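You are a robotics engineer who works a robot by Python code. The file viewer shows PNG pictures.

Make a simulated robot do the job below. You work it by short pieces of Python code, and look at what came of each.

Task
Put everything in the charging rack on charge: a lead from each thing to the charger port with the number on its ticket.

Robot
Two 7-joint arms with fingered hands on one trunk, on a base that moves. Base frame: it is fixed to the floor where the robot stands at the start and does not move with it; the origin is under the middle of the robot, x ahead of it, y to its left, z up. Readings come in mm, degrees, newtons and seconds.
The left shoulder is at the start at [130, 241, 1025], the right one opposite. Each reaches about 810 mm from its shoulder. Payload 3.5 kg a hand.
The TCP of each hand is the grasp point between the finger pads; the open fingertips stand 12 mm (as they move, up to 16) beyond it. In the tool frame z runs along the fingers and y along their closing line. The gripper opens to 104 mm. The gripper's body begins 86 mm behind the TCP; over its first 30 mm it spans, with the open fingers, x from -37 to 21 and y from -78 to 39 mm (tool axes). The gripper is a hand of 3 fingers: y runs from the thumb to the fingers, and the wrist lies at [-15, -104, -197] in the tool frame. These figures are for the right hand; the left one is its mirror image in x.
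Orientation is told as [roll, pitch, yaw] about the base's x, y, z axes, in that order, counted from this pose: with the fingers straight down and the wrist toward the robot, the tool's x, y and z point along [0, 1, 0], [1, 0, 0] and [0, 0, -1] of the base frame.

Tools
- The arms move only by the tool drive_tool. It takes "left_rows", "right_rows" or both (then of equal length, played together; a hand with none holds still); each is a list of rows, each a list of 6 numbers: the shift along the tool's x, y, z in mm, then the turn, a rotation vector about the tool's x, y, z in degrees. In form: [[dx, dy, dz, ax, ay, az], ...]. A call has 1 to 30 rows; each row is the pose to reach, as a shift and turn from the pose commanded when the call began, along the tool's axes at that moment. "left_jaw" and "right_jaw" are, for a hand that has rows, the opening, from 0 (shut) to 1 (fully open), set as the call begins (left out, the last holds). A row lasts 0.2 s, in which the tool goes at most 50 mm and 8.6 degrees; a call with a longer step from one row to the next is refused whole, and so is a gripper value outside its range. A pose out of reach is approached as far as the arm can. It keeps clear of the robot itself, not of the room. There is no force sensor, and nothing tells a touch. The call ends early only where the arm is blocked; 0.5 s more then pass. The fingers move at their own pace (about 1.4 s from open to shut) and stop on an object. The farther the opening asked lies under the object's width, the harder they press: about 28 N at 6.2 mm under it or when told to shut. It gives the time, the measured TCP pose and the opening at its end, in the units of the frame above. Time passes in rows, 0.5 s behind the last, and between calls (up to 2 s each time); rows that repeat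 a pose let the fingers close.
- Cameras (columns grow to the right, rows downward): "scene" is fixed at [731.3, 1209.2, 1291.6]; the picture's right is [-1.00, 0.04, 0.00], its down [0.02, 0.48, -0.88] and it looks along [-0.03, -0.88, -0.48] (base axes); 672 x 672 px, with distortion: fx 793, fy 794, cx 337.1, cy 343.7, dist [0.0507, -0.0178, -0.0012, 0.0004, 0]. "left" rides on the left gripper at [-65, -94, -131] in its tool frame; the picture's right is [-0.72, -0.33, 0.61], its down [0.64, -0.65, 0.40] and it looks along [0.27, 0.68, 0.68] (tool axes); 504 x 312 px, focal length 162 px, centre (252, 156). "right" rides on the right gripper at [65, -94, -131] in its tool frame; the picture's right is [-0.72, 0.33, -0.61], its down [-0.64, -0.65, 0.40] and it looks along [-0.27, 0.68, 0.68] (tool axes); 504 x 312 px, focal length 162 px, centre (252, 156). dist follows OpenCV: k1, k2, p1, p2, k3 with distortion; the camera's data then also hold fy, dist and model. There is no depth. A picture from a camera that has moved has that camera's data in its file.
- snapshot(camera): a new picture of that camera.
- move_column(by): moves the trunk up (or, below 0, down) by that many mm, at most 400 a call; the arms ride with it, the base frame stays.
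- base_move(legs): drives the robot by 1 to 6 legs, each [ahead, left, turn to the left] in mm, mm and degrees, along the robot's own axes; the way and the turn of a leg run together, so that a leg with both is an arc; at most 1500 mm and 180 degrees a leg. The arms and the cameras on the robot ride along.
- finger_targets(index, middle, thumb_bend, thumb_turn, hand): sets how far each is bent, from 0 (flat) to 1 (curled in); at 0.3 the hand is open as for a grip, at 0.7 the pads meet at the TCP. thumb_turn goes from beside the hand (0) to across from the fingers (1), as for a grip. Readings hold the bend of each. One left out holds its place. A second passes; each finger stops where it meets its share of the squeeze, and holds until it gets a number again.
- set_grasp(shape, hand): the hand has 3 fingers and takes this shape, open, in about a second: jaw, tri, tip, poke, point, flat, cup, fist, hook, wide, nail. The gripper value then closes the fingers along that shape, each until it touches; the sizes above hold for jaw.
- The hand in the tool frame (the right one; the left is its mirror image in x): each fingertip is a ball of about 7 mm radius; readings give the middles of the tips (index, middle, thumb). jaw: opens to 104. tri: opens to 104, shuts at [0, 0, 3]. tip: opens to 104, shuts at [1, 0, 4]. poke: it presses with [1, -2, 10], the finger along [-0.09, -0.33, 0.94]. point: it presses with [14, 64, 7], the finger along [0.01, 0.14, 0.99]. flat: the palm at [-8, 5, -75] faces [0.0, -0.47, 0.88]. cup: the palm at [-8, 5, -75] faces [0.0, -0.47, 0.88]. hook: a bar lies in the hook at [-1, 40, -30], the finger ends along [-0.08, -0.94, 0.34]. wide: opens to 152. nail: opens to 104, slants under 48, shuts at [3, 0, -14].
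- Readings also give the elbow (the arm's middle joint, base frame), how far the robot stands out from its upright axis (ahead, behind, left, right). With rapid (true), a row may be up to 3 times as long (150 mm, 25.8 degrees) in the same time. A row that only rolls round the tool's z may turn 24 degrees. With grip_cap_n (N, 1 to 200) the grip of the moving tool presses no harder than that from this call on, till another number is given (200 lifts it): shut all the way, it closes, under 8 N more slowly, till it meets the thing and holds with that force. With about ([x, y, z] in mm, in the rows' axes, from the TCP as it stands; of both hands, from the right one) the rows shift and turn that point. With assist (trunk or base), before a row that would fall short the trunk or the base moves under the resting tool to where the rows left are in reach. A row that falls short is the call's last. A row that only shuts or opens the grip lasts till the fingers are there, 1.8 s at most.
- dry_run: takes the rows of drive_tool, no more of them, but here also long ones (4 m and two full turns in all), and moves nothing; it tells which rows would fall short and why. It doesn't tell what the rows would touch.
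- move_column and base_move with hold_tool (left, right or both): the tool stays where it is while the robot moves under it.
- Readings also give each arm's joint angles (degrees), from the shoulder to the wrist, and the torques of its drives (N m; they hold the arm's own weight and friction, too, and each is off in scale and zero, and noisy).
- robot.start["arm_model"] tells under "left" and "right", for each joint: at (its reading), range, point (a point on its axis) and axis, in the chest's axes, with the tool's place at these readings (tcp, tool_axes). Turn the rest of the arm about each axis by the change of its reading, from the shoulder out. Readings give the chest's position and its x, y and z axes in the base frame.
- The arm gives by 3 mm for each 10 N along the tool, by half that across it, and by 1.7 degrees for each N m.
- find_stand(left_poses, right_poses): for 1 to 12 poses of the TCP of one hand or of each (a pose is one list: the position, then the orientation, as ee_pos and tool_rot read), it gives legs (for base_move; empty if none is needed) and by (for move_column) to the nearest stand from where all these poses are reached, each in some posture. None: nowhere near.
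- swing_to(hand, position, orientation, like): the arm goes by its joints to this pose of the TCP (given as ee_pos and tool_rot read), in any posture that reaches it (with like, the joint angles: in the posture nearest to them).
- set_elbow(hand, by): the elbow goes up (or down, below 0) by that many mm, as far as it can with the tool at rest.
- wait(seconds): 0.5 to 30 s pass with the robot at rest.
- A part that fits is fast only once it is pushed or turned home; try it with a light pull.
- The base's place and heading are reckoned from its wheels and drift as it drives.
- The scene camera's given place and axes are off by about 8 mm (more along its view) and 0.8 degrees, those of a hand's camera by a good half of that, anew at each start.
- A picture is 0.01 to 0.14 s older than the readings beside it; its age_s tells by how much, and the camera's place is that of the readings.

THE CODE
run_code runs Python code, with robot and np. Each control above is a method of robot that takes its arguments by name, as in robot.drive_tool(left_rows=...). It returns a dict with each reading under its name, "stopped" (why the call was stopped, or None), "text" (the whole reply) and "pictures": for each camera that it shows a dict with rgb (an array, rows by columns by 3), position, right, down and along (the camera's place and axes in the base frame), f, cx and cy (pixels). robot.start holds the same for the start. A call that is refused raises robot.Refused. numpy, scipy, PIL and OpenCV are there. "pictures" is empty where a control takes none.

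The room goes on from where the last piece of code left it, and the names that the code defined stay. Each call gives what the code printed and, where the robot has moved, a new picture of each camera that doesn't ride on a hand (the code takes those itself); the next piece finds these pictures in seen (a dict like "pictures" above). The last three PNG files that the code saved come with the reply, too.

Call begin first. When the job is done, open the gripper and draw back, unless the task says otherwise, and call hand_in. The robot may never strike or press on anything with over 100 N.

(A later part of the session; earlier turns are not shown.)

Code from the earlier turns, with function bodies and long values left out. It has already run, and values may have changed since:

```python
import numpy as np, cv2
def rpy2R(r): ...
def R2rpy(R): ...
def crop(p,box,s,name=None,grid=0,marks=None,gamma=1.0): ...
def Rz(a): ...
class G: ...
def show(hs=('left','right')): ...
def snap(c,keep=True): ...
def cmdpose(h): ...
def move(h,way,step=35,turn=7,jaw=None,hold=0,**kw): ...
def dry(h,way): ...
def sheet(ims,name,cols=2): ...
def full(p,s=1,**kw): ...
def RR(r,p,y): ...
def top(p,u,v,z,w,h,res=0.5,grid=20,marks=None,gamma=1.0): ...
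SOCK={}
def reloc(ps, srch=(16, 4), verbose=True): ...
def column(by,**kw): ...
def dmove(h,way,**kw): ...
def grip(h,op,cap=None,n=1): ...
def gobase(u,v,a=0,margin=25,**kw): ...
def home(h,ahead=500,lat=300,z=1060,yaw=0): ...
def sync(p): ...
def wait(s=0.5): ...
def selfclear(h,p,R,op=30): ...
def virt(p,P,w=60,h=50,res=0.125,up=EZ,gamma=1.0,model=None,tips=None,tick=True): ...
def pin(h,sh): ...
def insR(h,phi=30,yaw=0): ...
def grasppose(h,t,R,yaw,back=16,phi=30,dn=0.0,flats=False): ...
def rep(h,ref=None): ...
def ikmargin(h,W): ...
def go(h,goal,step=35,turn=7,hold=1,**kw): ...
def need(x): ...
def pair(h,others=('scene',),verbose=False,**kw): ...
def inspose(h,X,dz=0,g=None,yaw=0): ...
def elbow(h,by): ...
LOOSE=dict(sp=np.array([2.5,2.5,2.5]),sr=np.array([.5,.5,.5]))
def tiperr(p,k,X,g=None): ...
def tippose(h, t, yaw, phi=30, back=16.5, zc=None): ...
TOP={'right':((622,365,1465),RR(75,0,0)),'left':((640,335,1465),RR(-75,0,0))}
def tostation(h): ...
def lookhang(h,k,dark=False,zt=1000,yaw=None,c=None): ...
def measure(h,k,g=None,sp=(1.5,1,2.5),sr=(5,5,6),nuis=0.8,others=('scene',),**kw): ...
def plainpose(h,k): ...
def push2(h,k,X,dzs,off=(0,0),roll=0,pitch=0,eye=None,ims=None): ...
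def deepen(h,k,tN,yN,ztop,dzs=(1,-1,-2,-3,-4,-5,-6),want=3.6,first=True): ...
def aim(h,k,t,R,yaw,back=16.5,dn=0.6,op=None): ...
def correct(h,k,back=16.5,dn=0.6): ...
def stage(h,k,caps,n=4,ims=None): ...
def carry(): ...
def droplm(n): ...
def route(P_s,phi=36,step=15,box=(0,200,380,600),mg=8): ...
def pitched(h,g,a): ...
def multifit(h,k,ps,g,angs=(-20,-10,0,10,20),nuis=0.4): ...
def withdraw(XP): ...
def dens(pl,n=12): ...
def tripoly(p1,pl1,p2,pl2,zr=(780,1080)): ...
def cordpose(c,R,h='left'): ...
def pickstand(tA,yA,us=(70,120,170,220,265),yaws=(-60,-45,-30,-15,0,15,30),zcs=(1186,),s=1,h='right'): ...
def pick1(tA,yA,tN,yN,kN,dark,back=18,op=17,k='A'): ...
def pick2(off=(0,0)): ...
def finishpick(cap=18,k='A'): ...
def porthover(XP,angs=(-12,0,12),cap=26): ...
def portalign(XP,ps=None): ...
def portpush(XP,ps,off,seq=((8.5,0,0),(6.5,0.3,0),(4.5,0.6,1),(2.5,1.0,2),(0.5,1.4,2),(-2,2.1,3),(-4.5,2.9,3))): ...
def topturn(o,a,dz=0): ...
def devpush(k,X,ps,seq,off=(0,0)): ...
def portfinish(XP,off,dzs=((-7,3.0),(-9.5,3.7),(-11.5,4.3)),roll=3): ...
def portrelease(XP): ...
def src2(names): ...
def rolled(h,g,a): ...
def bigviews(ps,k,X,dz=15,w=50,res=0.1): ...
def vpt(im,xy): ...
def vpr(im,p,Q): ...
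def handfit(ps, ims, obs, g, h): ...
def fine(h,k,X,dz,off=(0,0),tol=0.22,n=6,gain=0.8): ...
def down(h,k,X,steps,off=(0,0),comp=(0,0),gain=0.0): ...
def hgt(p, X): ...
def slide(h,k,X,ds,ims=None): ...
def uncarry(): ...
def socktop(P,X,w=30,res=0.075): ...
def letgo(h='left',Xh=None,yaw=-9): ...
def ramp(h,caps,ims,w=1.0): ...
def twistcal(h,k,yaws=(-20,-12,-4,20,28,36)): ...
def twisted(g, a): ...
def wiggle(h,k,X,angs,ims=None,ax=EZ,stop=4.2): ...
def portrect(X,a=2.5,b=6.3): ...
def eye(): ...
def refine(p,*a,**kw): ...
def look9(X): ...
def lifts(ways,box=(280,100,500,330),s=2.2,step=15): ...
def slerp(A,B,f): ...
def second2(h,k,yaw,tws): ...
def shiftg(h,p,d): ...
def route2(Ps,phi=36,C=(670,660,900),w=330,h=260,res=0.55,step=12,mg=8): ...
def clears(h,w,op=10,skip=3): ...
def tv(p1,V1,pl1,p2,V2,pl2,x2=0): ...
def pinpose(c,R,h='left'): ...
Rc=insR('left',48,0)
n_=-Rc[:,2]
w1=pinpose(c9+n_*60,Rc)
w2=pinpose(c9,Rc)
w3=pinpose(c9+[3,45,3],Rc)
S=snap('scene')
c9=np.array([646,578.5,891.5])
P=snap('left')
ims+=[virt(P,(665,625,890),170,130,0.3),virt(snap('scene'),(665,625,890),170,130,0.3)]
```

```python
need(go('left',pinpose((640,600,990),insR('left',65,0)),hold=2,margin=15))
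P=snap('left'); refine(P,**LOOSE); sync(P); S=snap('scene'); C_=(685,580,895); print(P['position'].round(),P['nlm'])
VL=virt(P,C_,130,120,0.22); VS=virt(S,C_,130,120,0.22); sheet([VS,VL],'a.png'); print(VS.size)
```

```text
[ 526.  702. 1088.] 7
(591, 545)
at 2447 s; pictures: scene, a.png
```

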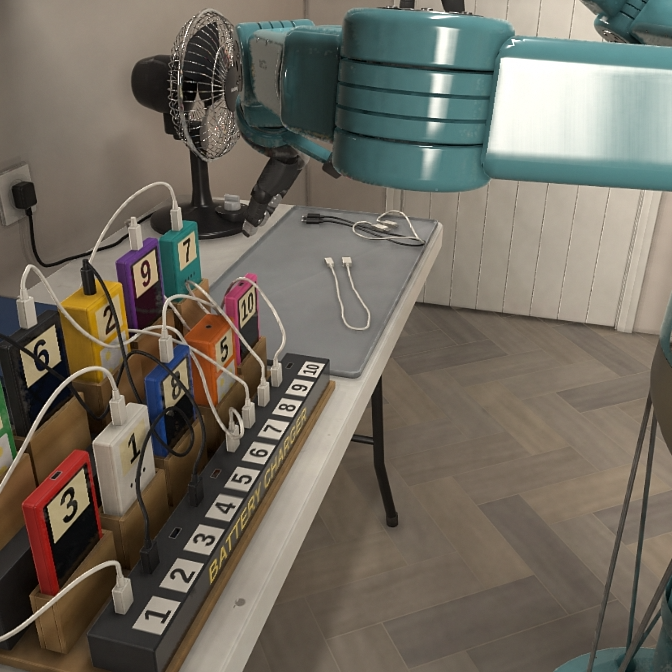

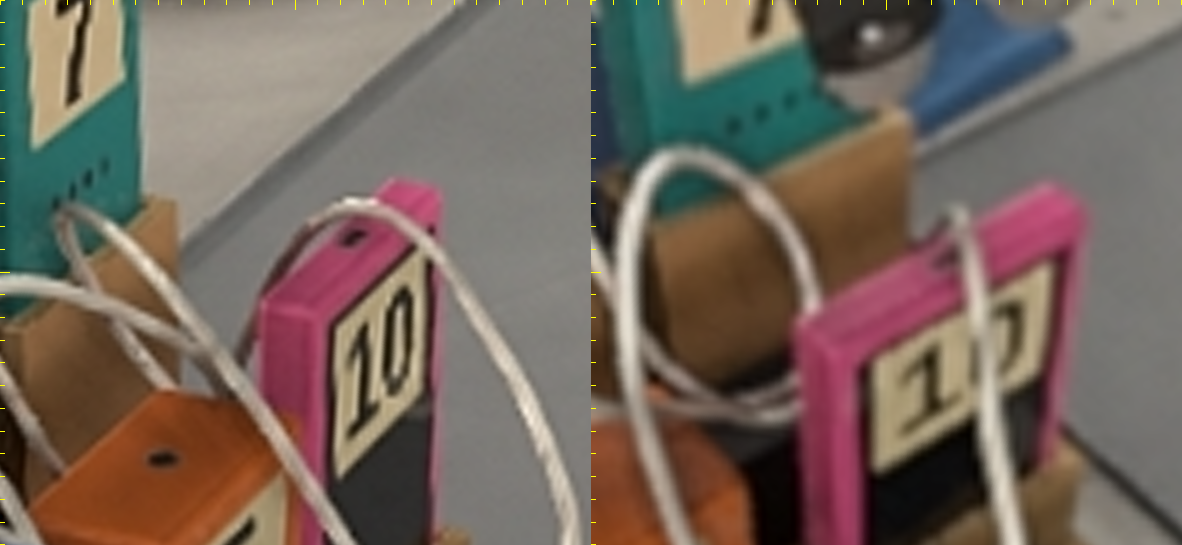

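```python
print(tv(S,VS,[(570,520),(520,385),(470,305),(425,243),(390,213),(355,204),(320,217),(290,250),(265,295),(245,350)],P,VL,[(1015,540),(995,450),(985,370),(975,290),(965,235),(958,210),(945,218),(925,245)],591).round(1))
for ph in (60,70,80):
    Rc=insR('left',ph,0); ws=[pinpose((680,568,913),Rc),pinpose((685,622,935),Rc),pinpose((685,622,905),Rc)]
    print(ph,ikmargin('left',ws).round(),clears('left',ws[0],16,3),clears('left',ws[2],0,3))
```

```text
[[620.7 575.2 845.   11. ]
 [624.8 597.1 887.    0.4]
 [639.4 590.1 900.    0.3]
 [653.8 580.7 908.    0.4]
 [665.3 573.2 910.    0.2]
 [676.9 565.6 907.    0.1]
 [689.3 556.7 898.    0.3]
 [701.7 545.6 883.    0.1]
 [705.7 550.7 873.    0. ]
 [724.9 520.4 842.    0.2]]
60 [25. 25. 25.] {'front': (20, 3)} {'front': (12, 3), 'back': (25, 4)}
70 [25. 25. 25.] {'front': (22, 3), 'back': (24, 4)} {'front': (14, 3), 'back': (19, 4)}
80 [13. 21. 18.] {'front': (23, 3), 'back': (19, 4), 'plug9': (28, 10)} {'front': (15, 3), 'back': (14, 4), 'plug9': (21, 10)}
at 2447 s; pictures: none, as the robot has not moved
```

```python
Rc=insR('left',55,0); n_=-Rc[:,2]; c9=np.array([652,581.5,907.])
grip('left',18,cap=200,n=2); need(move('left',pinpose(c9+n_*30,Rc),step=15,hold=2)); P=snap('left'); refine(P,**LOOSE); sync(P)
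need(move('left',pinpose(c9,Rc),step=8,hold=1)); grip('left',0,cap=3,n=7); ims=[]
def two(C=(665,570,890),w=150,h=120,res=0.3):
    P=snap('left'); refine(P,**LOOSE); return [virt(P,C,w,h,res),virt(snap('scene'),C,w,h,res)]
ims+=two()
need(move('left',[pinpose(c9+[-2,-25,0],Rc),pinpose(c9+[-3,-45,-16],Rc)],step=6,hold=4)); ims+=two()
sheet(ims,'a.png')
```

```text
at 2455 s; pictures: scene, a.png
```

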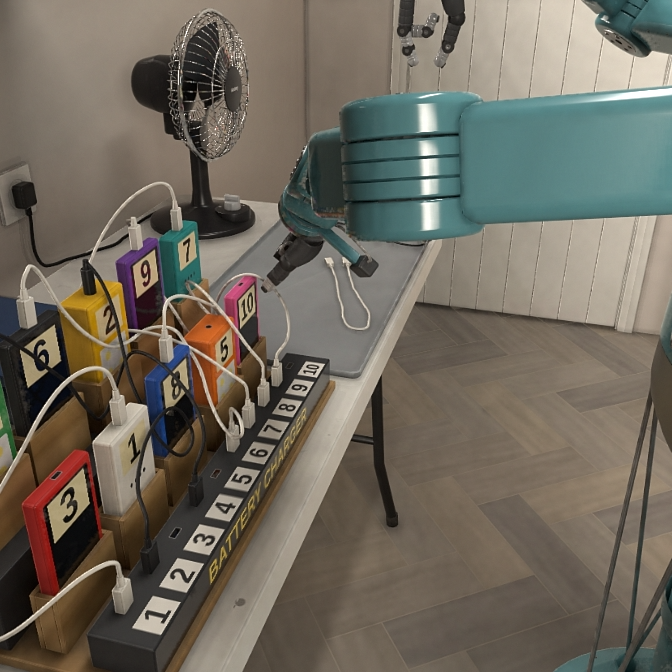

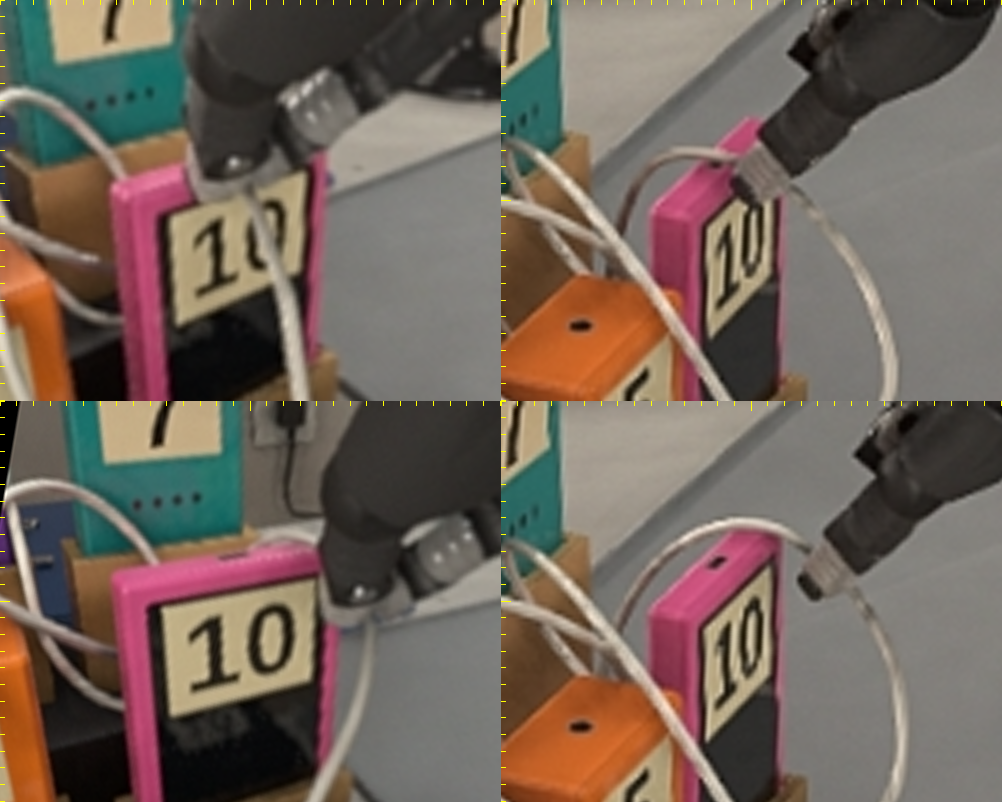

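```python
ims=[]; ce=c9+[0,-59,-30]
need(move('left',[pinpose(c9+[-1,-58,-16],Rc),pinpose(ce,Rc)],step=5,hold=4)); ims+=two()
grip('left',16,cap=200,n=4); need(move('left',pinpose(ce+n_*60,Rc),step=12,hold=2)); wait(3); ims+=two()
sheet(ims,'a.png')
```

```text
at 2464 s; pictures: scene, a.png
```

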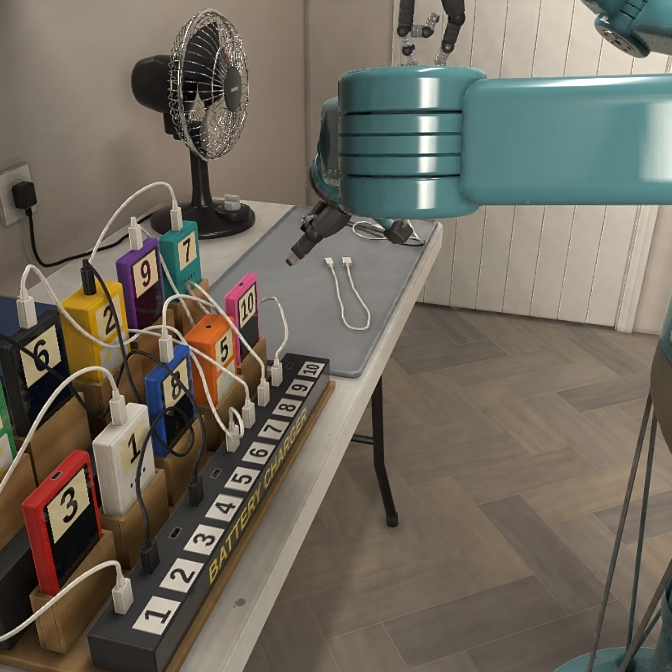

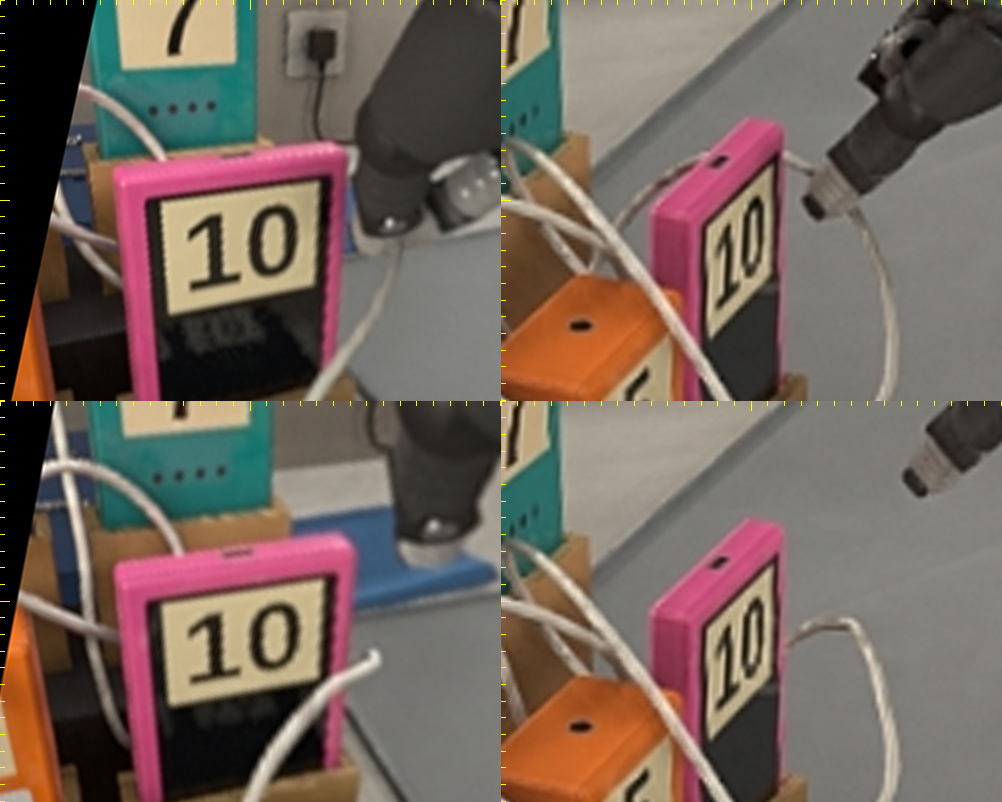

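```python
Rc=rpy2R([0,-38,0]); n_=-Rc[:,2]; c8=np.array([677,680,929.])
ws=[pinpose(c8+n_*60,Rc),pinpose(c8,Rc),pinpose((714,680,915),Rc)]
print(ikmargin('left',ws).round(),clears('left',ws[1],16,0),clears('left',ws[2],0,0))
need(go('left',ws[0],hold=2,margin=15)); P=snap('left'); refine(P,**LOOSE); sync(P); print(P['nlm'])
need(move('left',pinpose(c8+n_*28,Rc),step=12,hold=2)); P=snap('left'); refine(P,**LOOSE); sync(P); S=snap('scene')
sheet([virt(P,c8,130,120,0.25,tips=[(c8,1)]),virt(S,c8,130,120,0.25,tips=[(c8,1)])],'a.png')
```

```text
[25. 25. 25.] {'front': (9, 1), 'back': (15, 3)} {'front': (7, 1), 'back': (-19, 3), 'plug2': (25, 4), 'plug9': (1, 3)}
15
at 2470 s; pictures: scene, a.png
```

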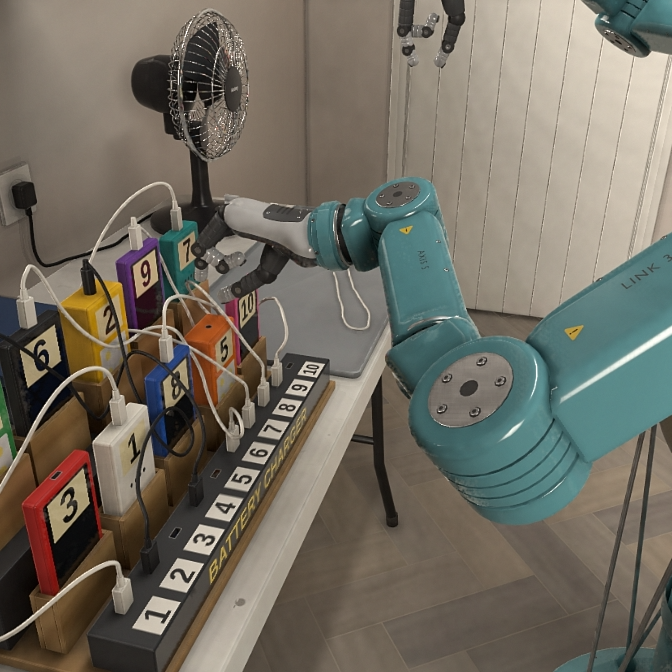

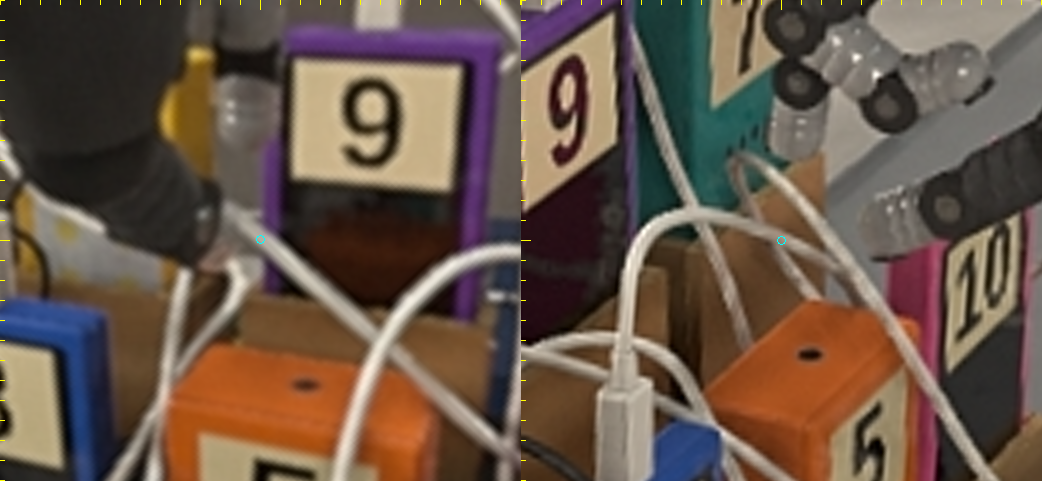

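```python
c8=np.array([677.5,679.5,930.]); ims=[]; kw=dict(C=(690,670,915),w=150,h=120,res=0.3)
need(move('left',pinpose(c8,Rc),step=8,hold=1)); grip('left',0,cap=3,n=7)
ce=np.array([709,679,912.]); need(move('left',[pinpose((700,679,925),Rc),pinpose(ce,Rc)],step=5,hold=4)); ims+=two(**kw)
wait(2); grip('left',10,cap=200,n=4); need(move('left',pinpose(ce+[-12,0,45],Rc),step=10,hold=1)); need(move('left',pinpose(ce+[-60,0,70],Rc),step=15,hold=1)); wait(2); ims+=two(**kw)
sheet(ims,'a.png')
```

```text
at 2484 s; pictures: scene, a.png
```

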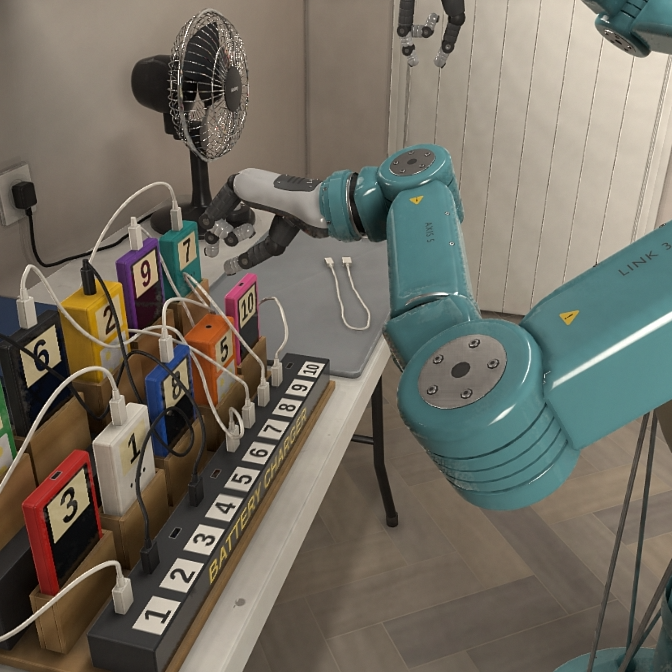

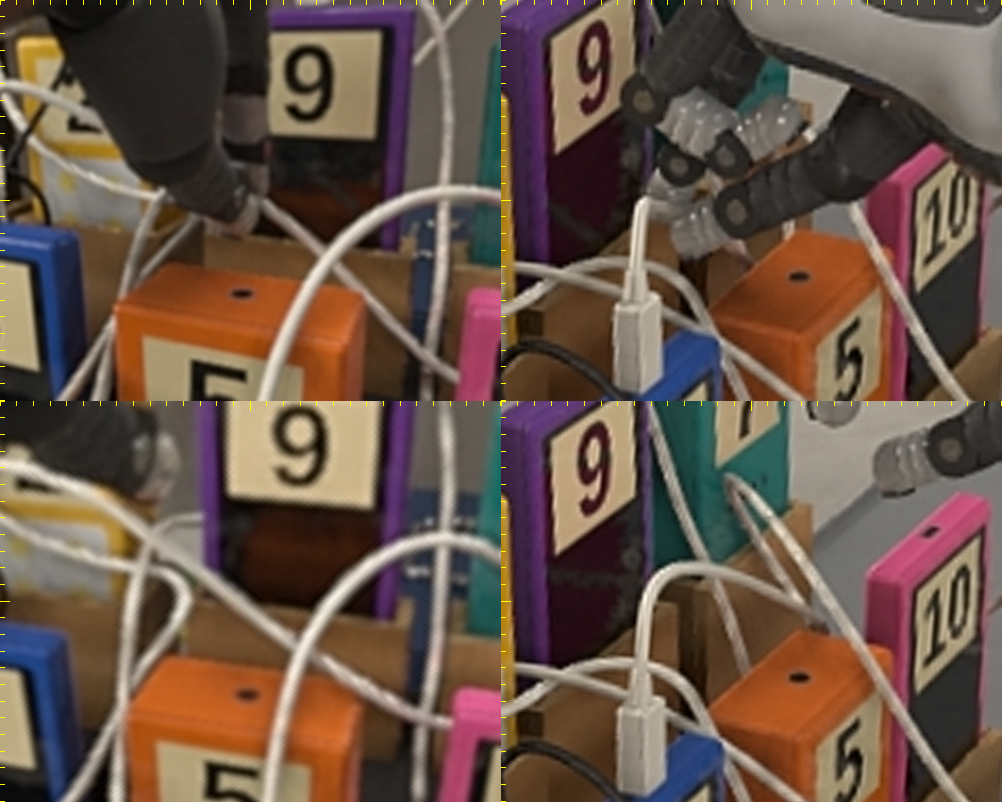

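```python
need(go('left',home('left',z=1180,ahead=430,lat=320)))
need(go('right',home('right',z=1130,ahead=450,lat=280)))
need(gobase(150,350,0)); need(gobase(255,130,0)); reloc([snap('left'),snap('right')]); grip('right',17,cap=200,n=2)
tA=np.array([637,-75,746.3]); yA=160; pp,Rp=tippose('right',tA,yA,28); print(R2rpy(Rp).round(), ikmargin('right',[(pp+[0,0,140],Rp),(pp,Rp)]))
need(go('right',(pp+[20,0,130],Rp),hold=2)); show()
P=snap('right'); top(P,660,-70,748,240,340,0.45,gamma=0.8).save('a.png'); full(P,2).save('b.png')
```

```text
left dx [ 2.2  -3.62 -0.24 -0.03 -0.   -0.04] lm 3/3 med 0.06
right no landmarks
[28.  0. 70.] [25. 25.]
left [ 686.7  450.  1179.4] rpy [0.1 0.  0. ] open 12.4 q [96, 67, -42, 121, 83, -106, 47]
right [674.1 -81.7 887.8] rpy [28.  -0.4 70. ] open 15.9 q [50, 51, -45, 93, 106, -81, -33]
base [254.5 133.6   0.2] chest [ 308.  130. 1183.] t 2498.0
at 2498 s; pictures: scene, a.png, b.png
```

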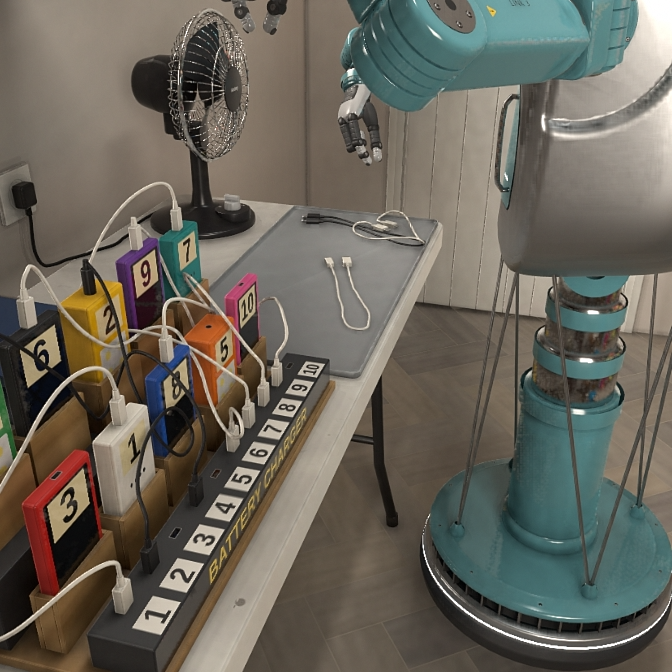

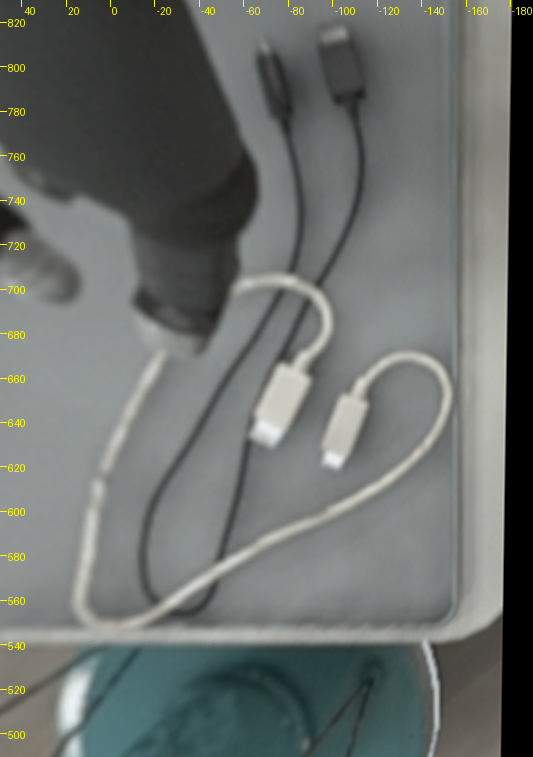

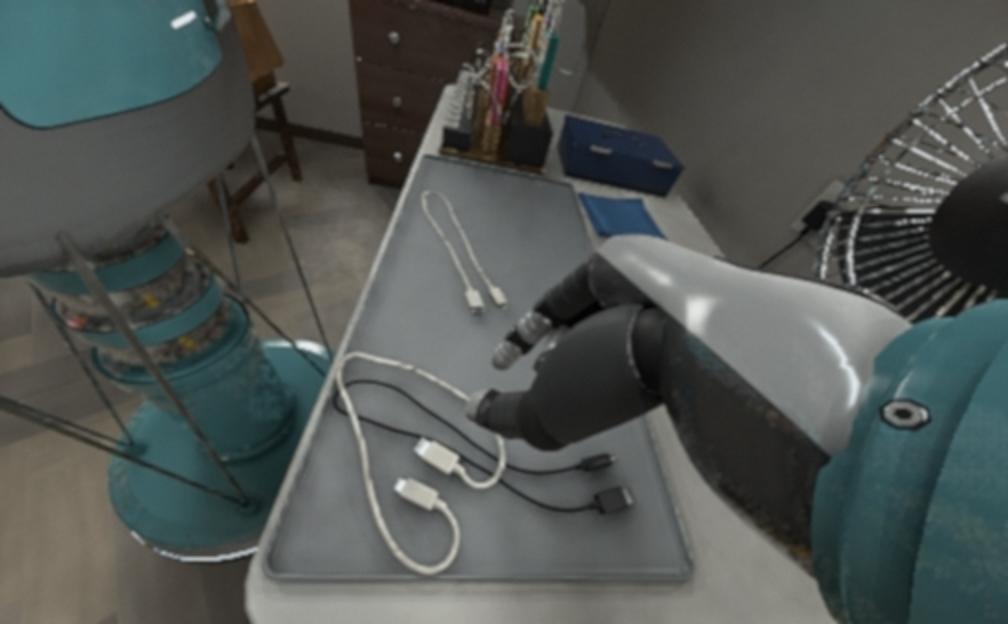

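```python
pick1(np.array([639,-72,746.3]),152,np.array([627,-101,746.3]),158,'C',False,look=(-45,0,45)); sheet(G.ims,'a.png'); show()
```

```text
flat A [640.3 -72.2 746. ] 153.5 ncc 0.88 dx [ 0.2 -0.2  1.5] [0.059]
flat C [ 627.  -100.7  746. ] 159.4 ncc 0.88 dx [ 0.8 -0.6  1.4] [0.04]
tips rel [[-19.9, -13.1, 20.0], [-19.5, 18.5, 19.6]]
left [ 686.8  450.  1179.3] rpy [0.1 0.  0. ] open 12.4 q [96, 67, -42, 121, 83, -106, 47]
right [656.9 -84.9 768. ] rpy [28.  -0.1 63.5] open 15.9 q [38, 49, -48, 86, 102, -68, -42]
base [254.5 133.6   0.2] chest [ 309.  130. 1183.] t 2501.5
at 2502 s; pictures: scene, a.png
```

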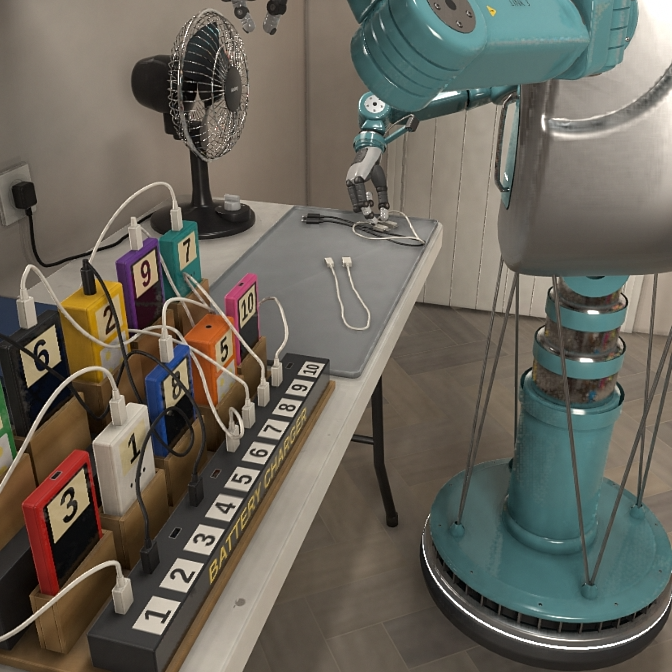

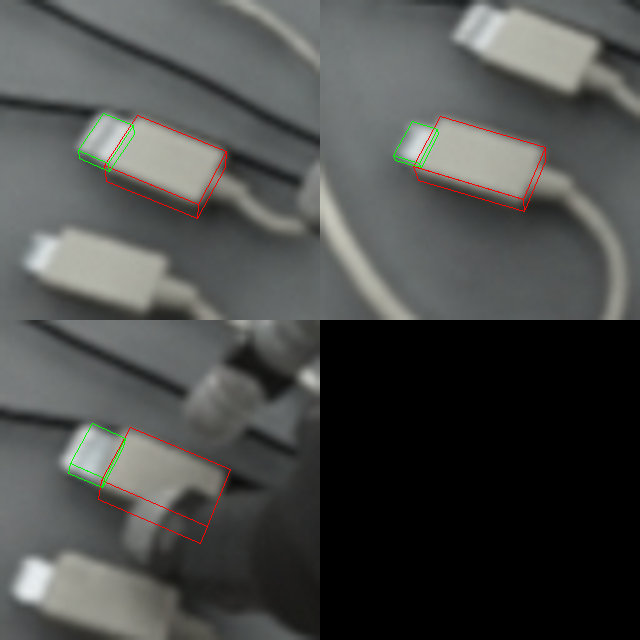

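```python
pick2(off=(1.5,-2.2)); sheet(G.ims,'a.png'); crop(snap('scene'),(340,190,440,260),7).save('b.png')
```

```text
['dz 6.1 F 0.4', 'dz 2.1 F 0.5', 'dz -0.1 F 3.9', 'dz -0.5 F 5.3']
right  op 15.4 [0.9, 11.2, 3.4] [0.6, -15.0, 1.8]
right  op 14.6 [1.1, 12.3, 3.6] [0.2, -15.5, 3.9]
right pinch(back,w,n) [18.3  0.6  6.9] rot(tw,pitch,yaw) [-4.7 -1.5  4.1] tip [19.9 -2.  22.7]
at 2508 s; pictures: scene, a.png, b.png
```

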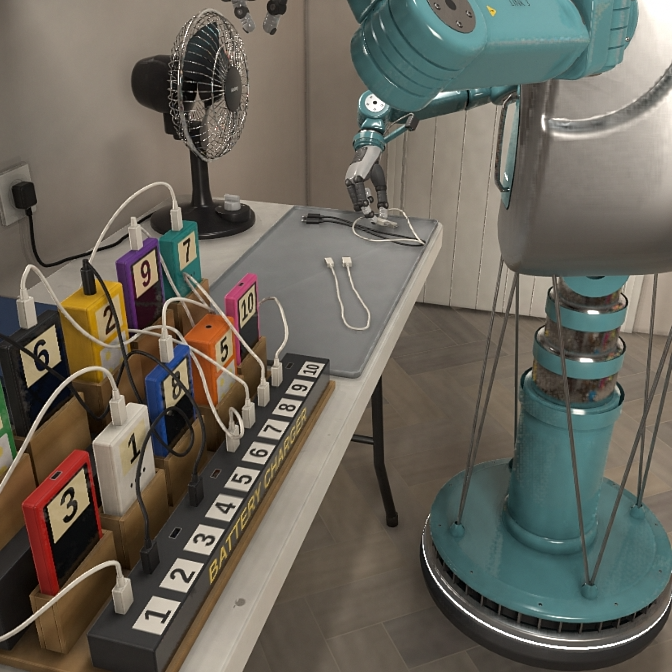

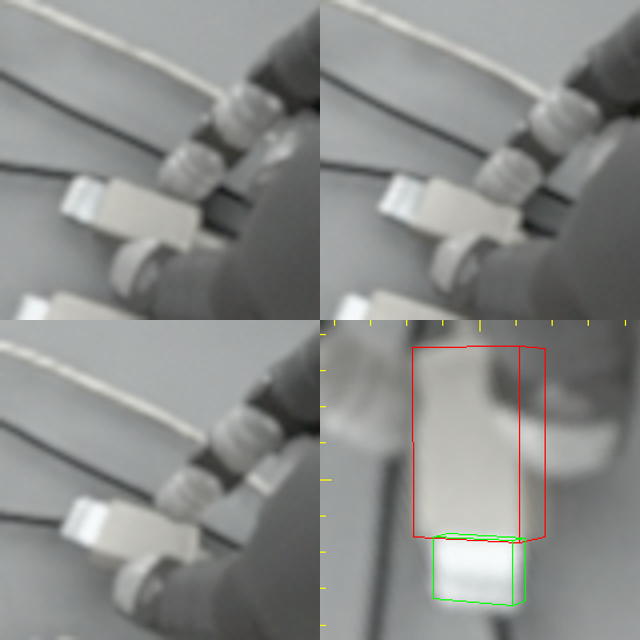

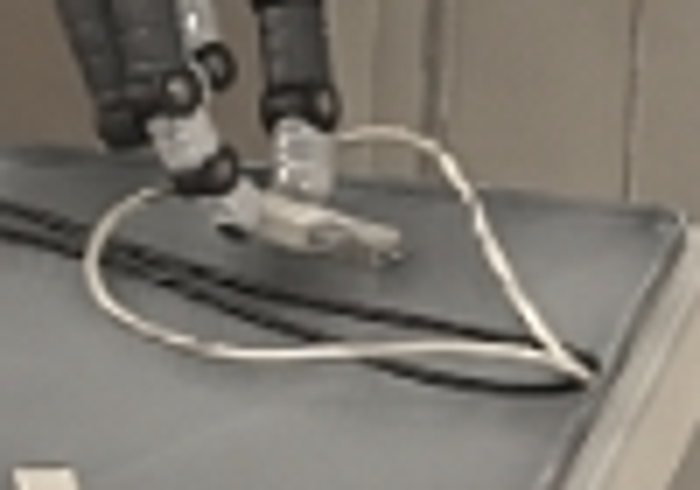

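```python
K=G.pk
deepen('right','A',K['tN']+Rz(K['yN'])@[5,0,0],K['yN'],750.3,dzs=(1,-1,-2.5,-4,-5,-6,-7,-8),want=3.2); sheet(G.ims,'a.png')
```

```text
right pinch(back,w,n) [18.3  0.6  7.5] rot(tw,pitch,yaw) [-5.3 -1.8  4.3] tip [19.6 -2.  23.1]
cmd 1 dz 1.4 F 0.9 right pinch(back,w,n) [18.6  0.1  6.6] rot(tw,pitch,yaw) [-4.1 -1.4  3.4] tip [20.2 -1.9 22.6]
cmd -1 dz -1.2 F 2.3 right pinch(back,w,n) [18.7 -0.3  5.2] rot(tw,pitch,yaw) [-5.  -1.7  3.6] tip [21.  -2.1 21.3]
cmd -2.5 dz -1.6 F 2.7 right pinch(back,w,n) [18.7 -0.4  4.1] rot(tw,pitch,yaw) [-5.  -1.8  3.7] tip [21.5 -2.2 20.4]
cmd -4 dz -4.0 F 2.0 right pinch(back,w,n) [18.7 -0.2  2.2] rot(tw,pitch,yaw) [-4.8 -1.2  4.3] tip [22.3 -2.4 18.8]
right  op 12.7 [-0.8, 13.0, 3.8] [-0.8, -14.5, 2.9]
at 2513 s; pictures: scene, a.png
```

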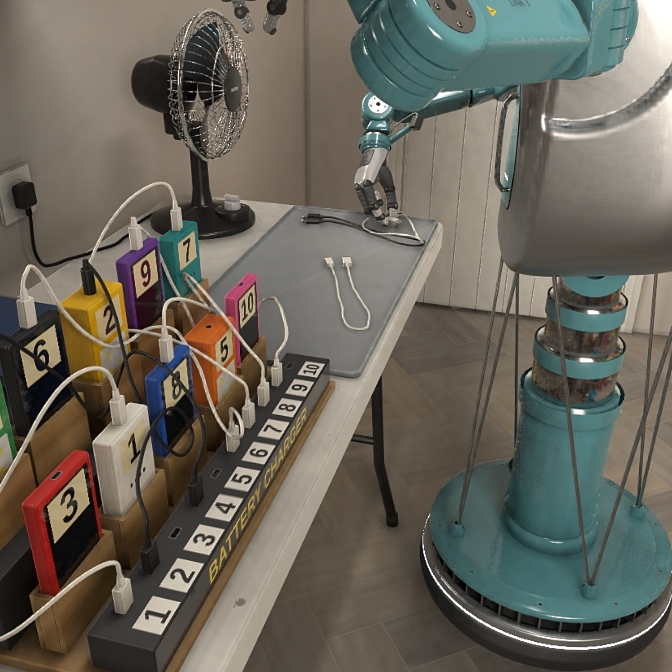

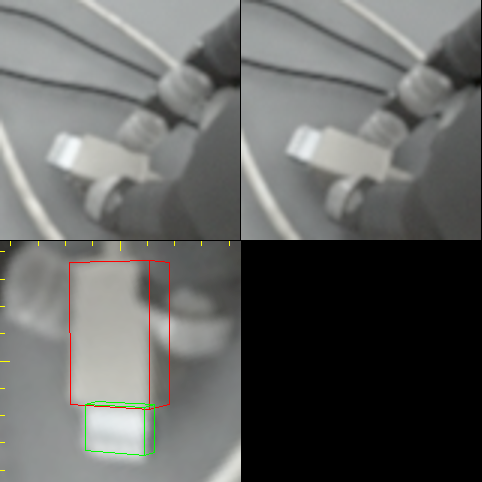

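```python
P=finishpick(19); i1=G.ims
R0_=cmdpose('right')[1]; Rf=RR(55,0,0)
ways=[((670,-70,880),R0_),((690,-60,1020),slerp(R0_,Rf,0.25)),((700,-50,1150),slerp(R0_,Rf,0.55)),((700,-40,1250),slerp(R0_,Rf,0.8)),((700,-30,1340),Rf)]
print(ikmargin('right',[(np.array(a,float),b) for a,b in ways]).round())
ims=lifts(ways[:4],box=(280,120,480,300),s=2.4,step=14)
sheet(ims,'a.png'); sheet(i1,'b.png')
```

```text
right pinch(back,w,n) [18.8  0.3  2.8] rot(tw,pitch,yaw) [-4.6 -0.8  5.4] tip [22.  -2.5 19.6]
right  op 11.7 [0.7, 11.8, 4.1] [-0.8, -13.9, 2.9]
fit A dx [ 0.4 -0.  -0.2  2.2  0.7  0.7] sd [0.39 0.6  1.21 2.67 3.82 2.23] [0.15]
right pinch(back,w,n) [19.1  0.5  2.2] rot(tw,pitch,yaw) [-2.6 -0.5  5. ] tip [22.5 -2.5 19.3]
[25. 25. 25. 25. 25.]
right  op 10.7 [0.7, 11.8, 4.1] [0.2, -13.3, 2.9]
at 2528 s; pictures: scene, a.png, b.png
```

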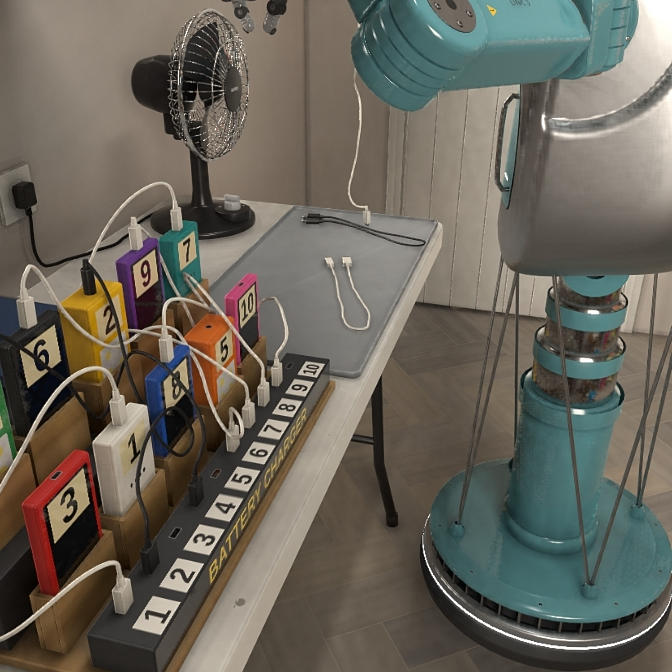

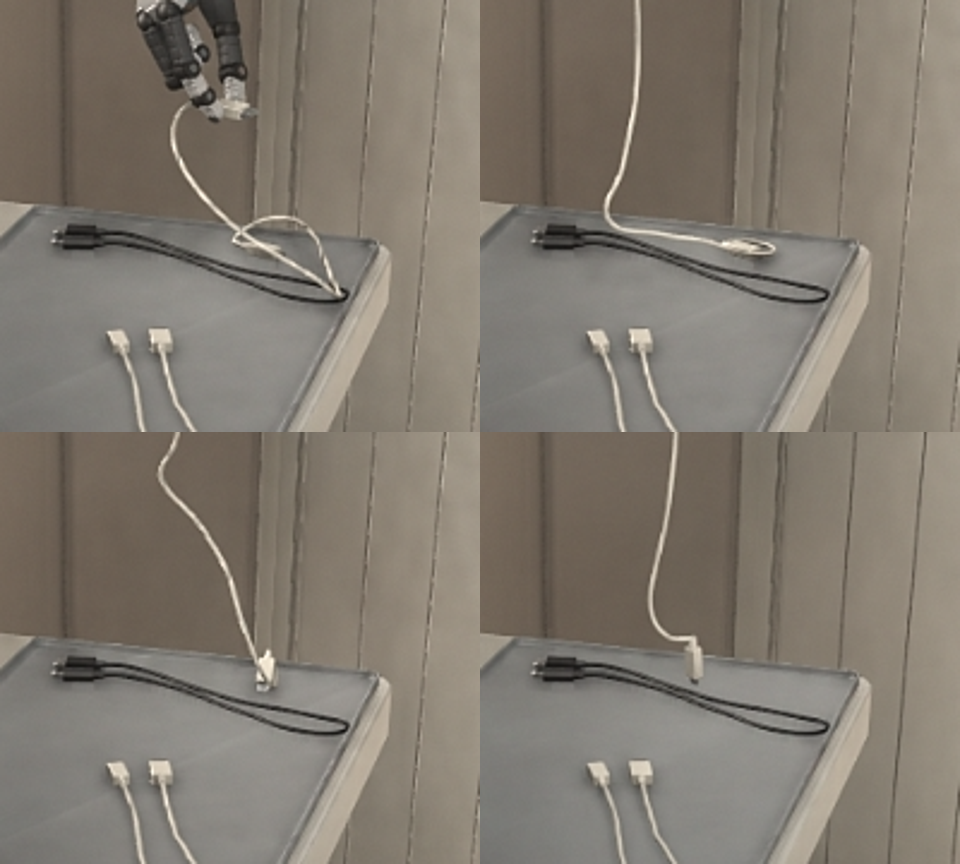

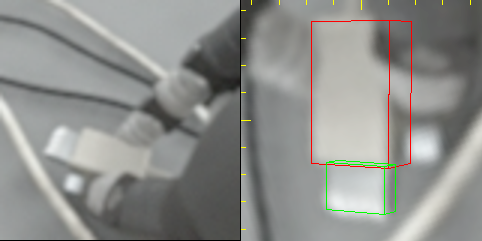

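```python
need(dmove('right',(np.array([720,-20,1360.]),Rf),step=20,margin=15))
need(gobase(180,300,0)); 
need(go('right',((660,300,1400),RR(65,0,0)),step=25)); tostation('right')
need(go('right',((622,365,1490),TOP['right'][1]),step=20)); wait(3); reloc([snap('left'),snap('right')]); show(); rep('right')
t,R,tw=lookhang('left','C',False,yaw=32); sheet(G.ims,'a.png')
```

```text
left dx [-1.18  0.65 -0.24 -0.03  0.   -0.14] lm 11/11 med 0.08
right dx [ 0.33 -1.98 -0.05 -0.02  0.    0.28] lm 2/2 med 0.07
left [ 483.8  718.4 1223.9] rpy [0.2 0.  0. ] open 12.4 q [84, 60, -31, 119, 77, -112, 44]
right [ 620.2  364.6 1491. ] rpy [74.8  0.   0. ] open 11.6 q [101, 13, -21, 73, 68, -79, 77]
base [ 54.  399.3   0.1] chest [  94.  397. 1229.] t 2550.4
right  op 11.6 [0.7, 11.8, 4.1] [0.7, -13.5, 3.5]
hang [629.2 318.6 989. ] [0.71]
settled after 2
left dx [ 0.21 -1.18 -0.48 -0.09  0.12 -0.14] lm 2/2 med 0.24
hang [ 613.7  372.8 1005.6] [0.75 0.75]
[(10.8, -50), (10.9, -22), (5.3, 47), (4.8, 51)]
t [615.9 371.1 990.7] axis [-0.   -0.02 -1.  ] twist 50.6 sd [0.4 0.9 0.7 2.  0.8 0.8] nuis [ 0.3 -0.6]
twist 51
at 2559 s; pictures: scene, a.png
```

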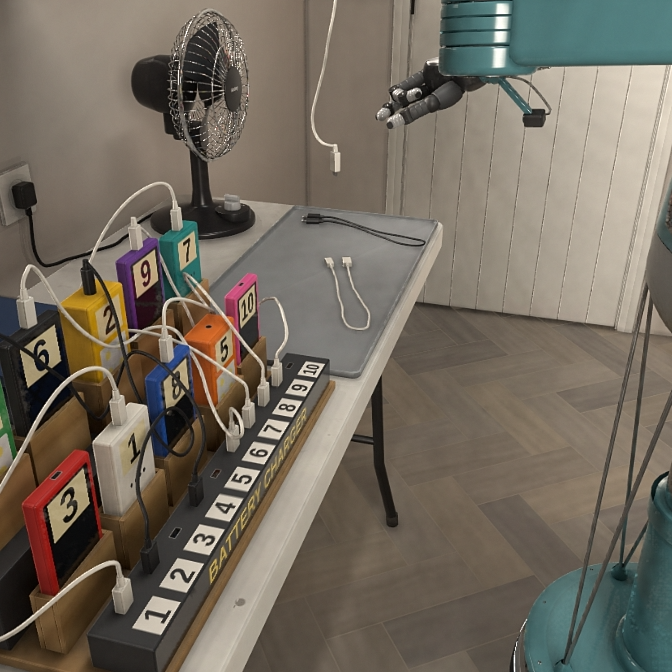

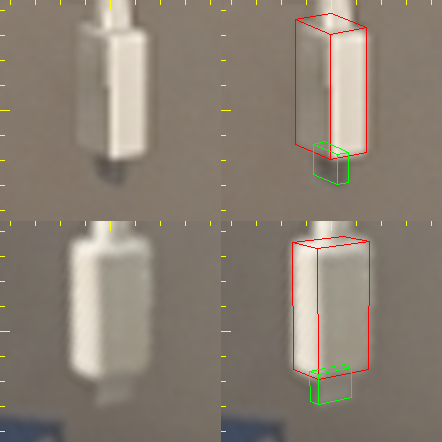

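```python
t,R,tw=second2('left','C',42,(tw,)); 
pg,Rg,n=grasppose('left',t,R,tw,back=15,phi=30,dn=0.7); way=[(pg+n*42,Rg),(pg,Rg)]
print(ikmargin('left',way).round(),dry('left',way)[:300],selfclear('left',pg+n*42,Rg)); sheet(G.ims,'a.png'); show()
```

```text
7.2 50
t [616. 371. 990.] axis [-0.   -0.02 -1.  ] twist 50
[12. 18.] every row is in reach 114.36019549541066
left [ 570.5  328.  1050.2] rpy [ 59.8  -0.1 -48.3] open 29.1 q [85, -6, -92, 94, 13, -100, 24]
right [ 619.8  364.8 1491.1] rpy [74.8  0.   0. ] open 9.1 q [100, 12, -21, 73, 68, -79, 77]
base [ 54.  399.3   0.1] chest [  92.  399. 1233.] t 2561.8
at 2562 s; pictures: scene, a.png
```

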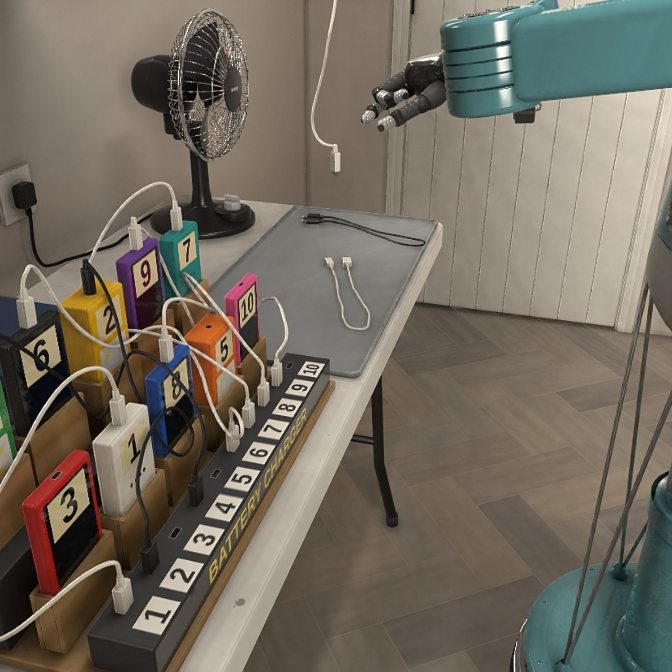

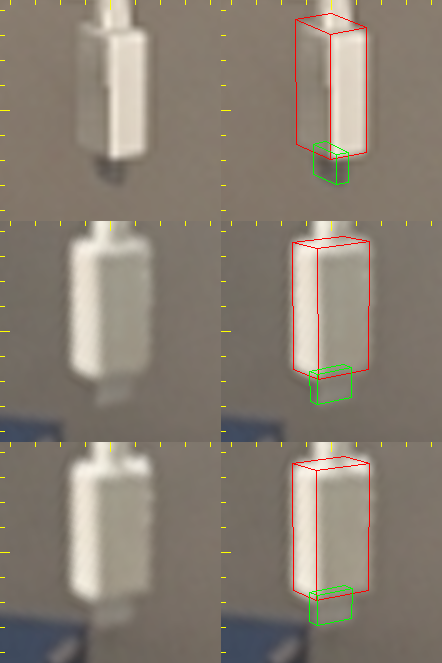

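```python
g=aim('left','C',t,R,tw,back=15,dn=0.7); i0=G.ims; correct('left','C',back=15,dn=0.7)
ims=[]; ramp('left',[6,10,13,16],ims,w=0.6)
plainpose('left','C'); G.ims=[]; ps=measure('left','C',sp=(1.5,1,2.5),sr=(4,5,5)); rep('left')
sheet(i0[:2]+ims+G.ims,'a.png')
```

```text
fit C dx [ 1.   0.1  0.9 -0.2  0.5 -0.1 -0.1  0. ] sd [0.48 0.58 0.88 2.81 1.68 1.81] [0.054, 0.063]
left pinch(back,w,n) [16.  -0.1 -0.3] rot(tw,pitch,yaw) [-0.2  0.5 -0.1] tip [-20.9  -0.5  16. ]
shift [-0.5 -0.9 -1. ]
left  op 10.1 [-1.0, 10.7, 3.8] [0.0, -12.9, 2.9]
fit C dx [ 0.8 -0.1 -0.6 -1.5  0.1 -1.1] sd [0.69 0.66 1.27 4.56 3.82 4.99] [0.031]
left pinch(back,w,n) [15.8 -0.3  1.2] rot(tw,pitch,yaw) [-1.5  0.1 -1.1] tip [-20.  -1.  17.]
6 op 7.7 [-1.0, 10.7, 3.8] [0.0, -11.9, 2.8] [0.65, 1.0, 0.66, 1.0]
10 op 6.3 [-0.5, 10.3, 4.3] [0.0, -11.9, 2.8] [0.66, 1.0, 0.67, 1.0]
13 op 7.1 [-1.1, 10.2, 3.6] [0.0, -11.9, 2.8] [0.67, 1.0, 0.67, 1.0]
16 op 6.0 [-3.3, 11.3, 4.0] [-0.6, -11.0, 2.9] [0.66, 1.0, 0.68, 1.0]
fit C dx [ 1.8 -0.1  2.5 -0.3  0.1  1.1 -0.2 -0.1] sd [0.6  0.76 0.9  3.69 2.27 3.88] [0.04, 0.157]
left pinch(back,w,n) [17.5  1.1 -1.2] rot(tw,pitch,yaw) [-1.8  0.2 -0.1] tip [-22.8  -1.   15.8]
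left  op 6.2 [-4.1, 10.1, 3.7] [-3.6, -10.6, 3.0]
at 2576 s; pictures: scene, a.png
```

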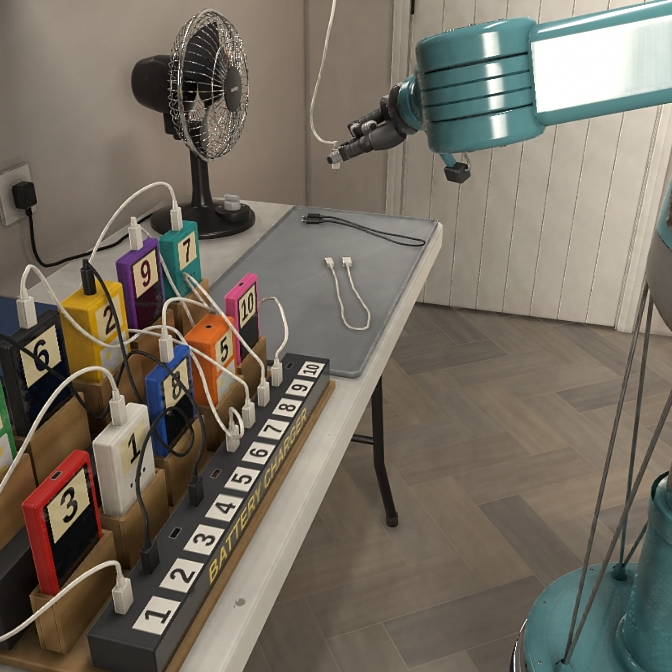

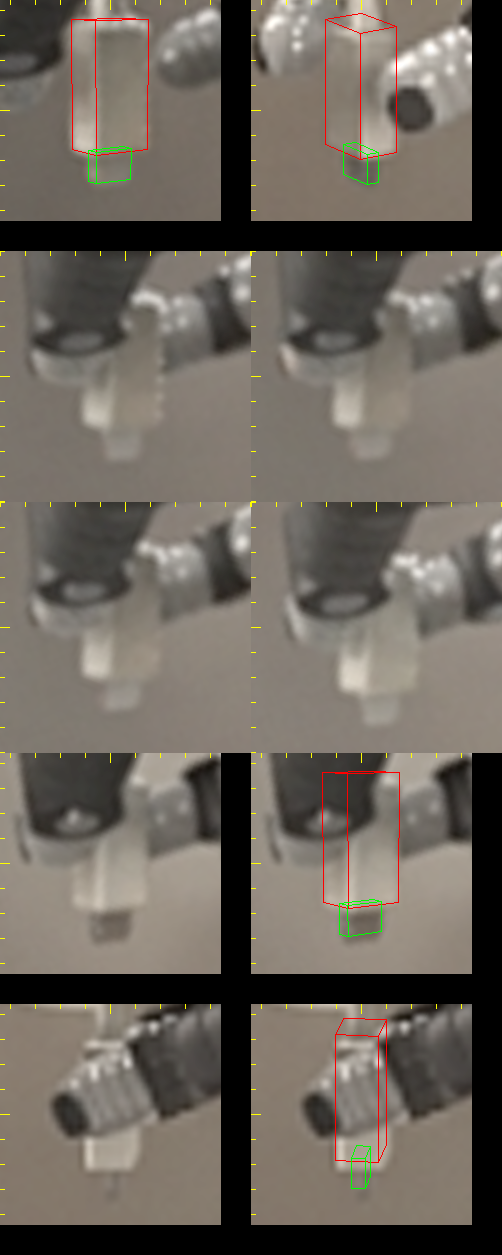

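```python
g=G.g['left']; G.g['left']=(g[0]+g[1][:,0]*1.0,g[1]); G.gl0=G.g['left']
carry(); X=np.array(SOCK[10],float); print(X)
column(-45,hold_tool='both'); reloc([snap('left'),snap('right')])
need(go('right',((590,X[1]-290,1080),insR('right',38,0))))
need(go('left',inspose('left',X,90),hold=2)); elbow('left',-40)
need(dmove('left',inspose('left',X,26),step=10,hold=2,margin=3)); show(); rep('left')
ps=pair('left'); print(*[x.round(1) for x in tiperr(ps[0],'C',X)],ps[0]['nlm'])
V=bigviews(ps,'C',X,dz=28,w=66,res=0.13); sheet(V,'a.png')
```

```text
left  op 5.9 [-4.7, 9.6, 4.2] [3.7, -9.8, 2.1]
right  op 11.4 [0.7, 12.2, 4.5] [1.5, -13.8, 2.8]
[675.1  570.72 901.09]
left dx [-0.06  1.92  0.04 -0.02 -0.01 -0.11] lm 5/6 med 0.08
right dx [ 0.38  3.01  0.02  0.   -0.   -0.12] lm 3/3 med 0.03
left [673.6 570.4 947. ] rpy [ 59.8  -0.1 -91.6] open 5.9 q [78, 54, -87, 103, 52, -15, -44]
right [ 590.8  281.2 1079.7] rpy [-52.    0.   89.6] open 10.9 q [57, 36, -31, 125, 55, -75, -48]
base [ 54.1 402.5  -0. ] chest [ 106.  400. 1184.] t 2602.7
left  op 5.9 [-4.7, 9.6, 4.2] [3.7, -9.8, 2.1]
[-0.9 -1.4 16.8] [0.1 0.3 0.2] 11
at 2603 s; pictures: scene, a.png
```

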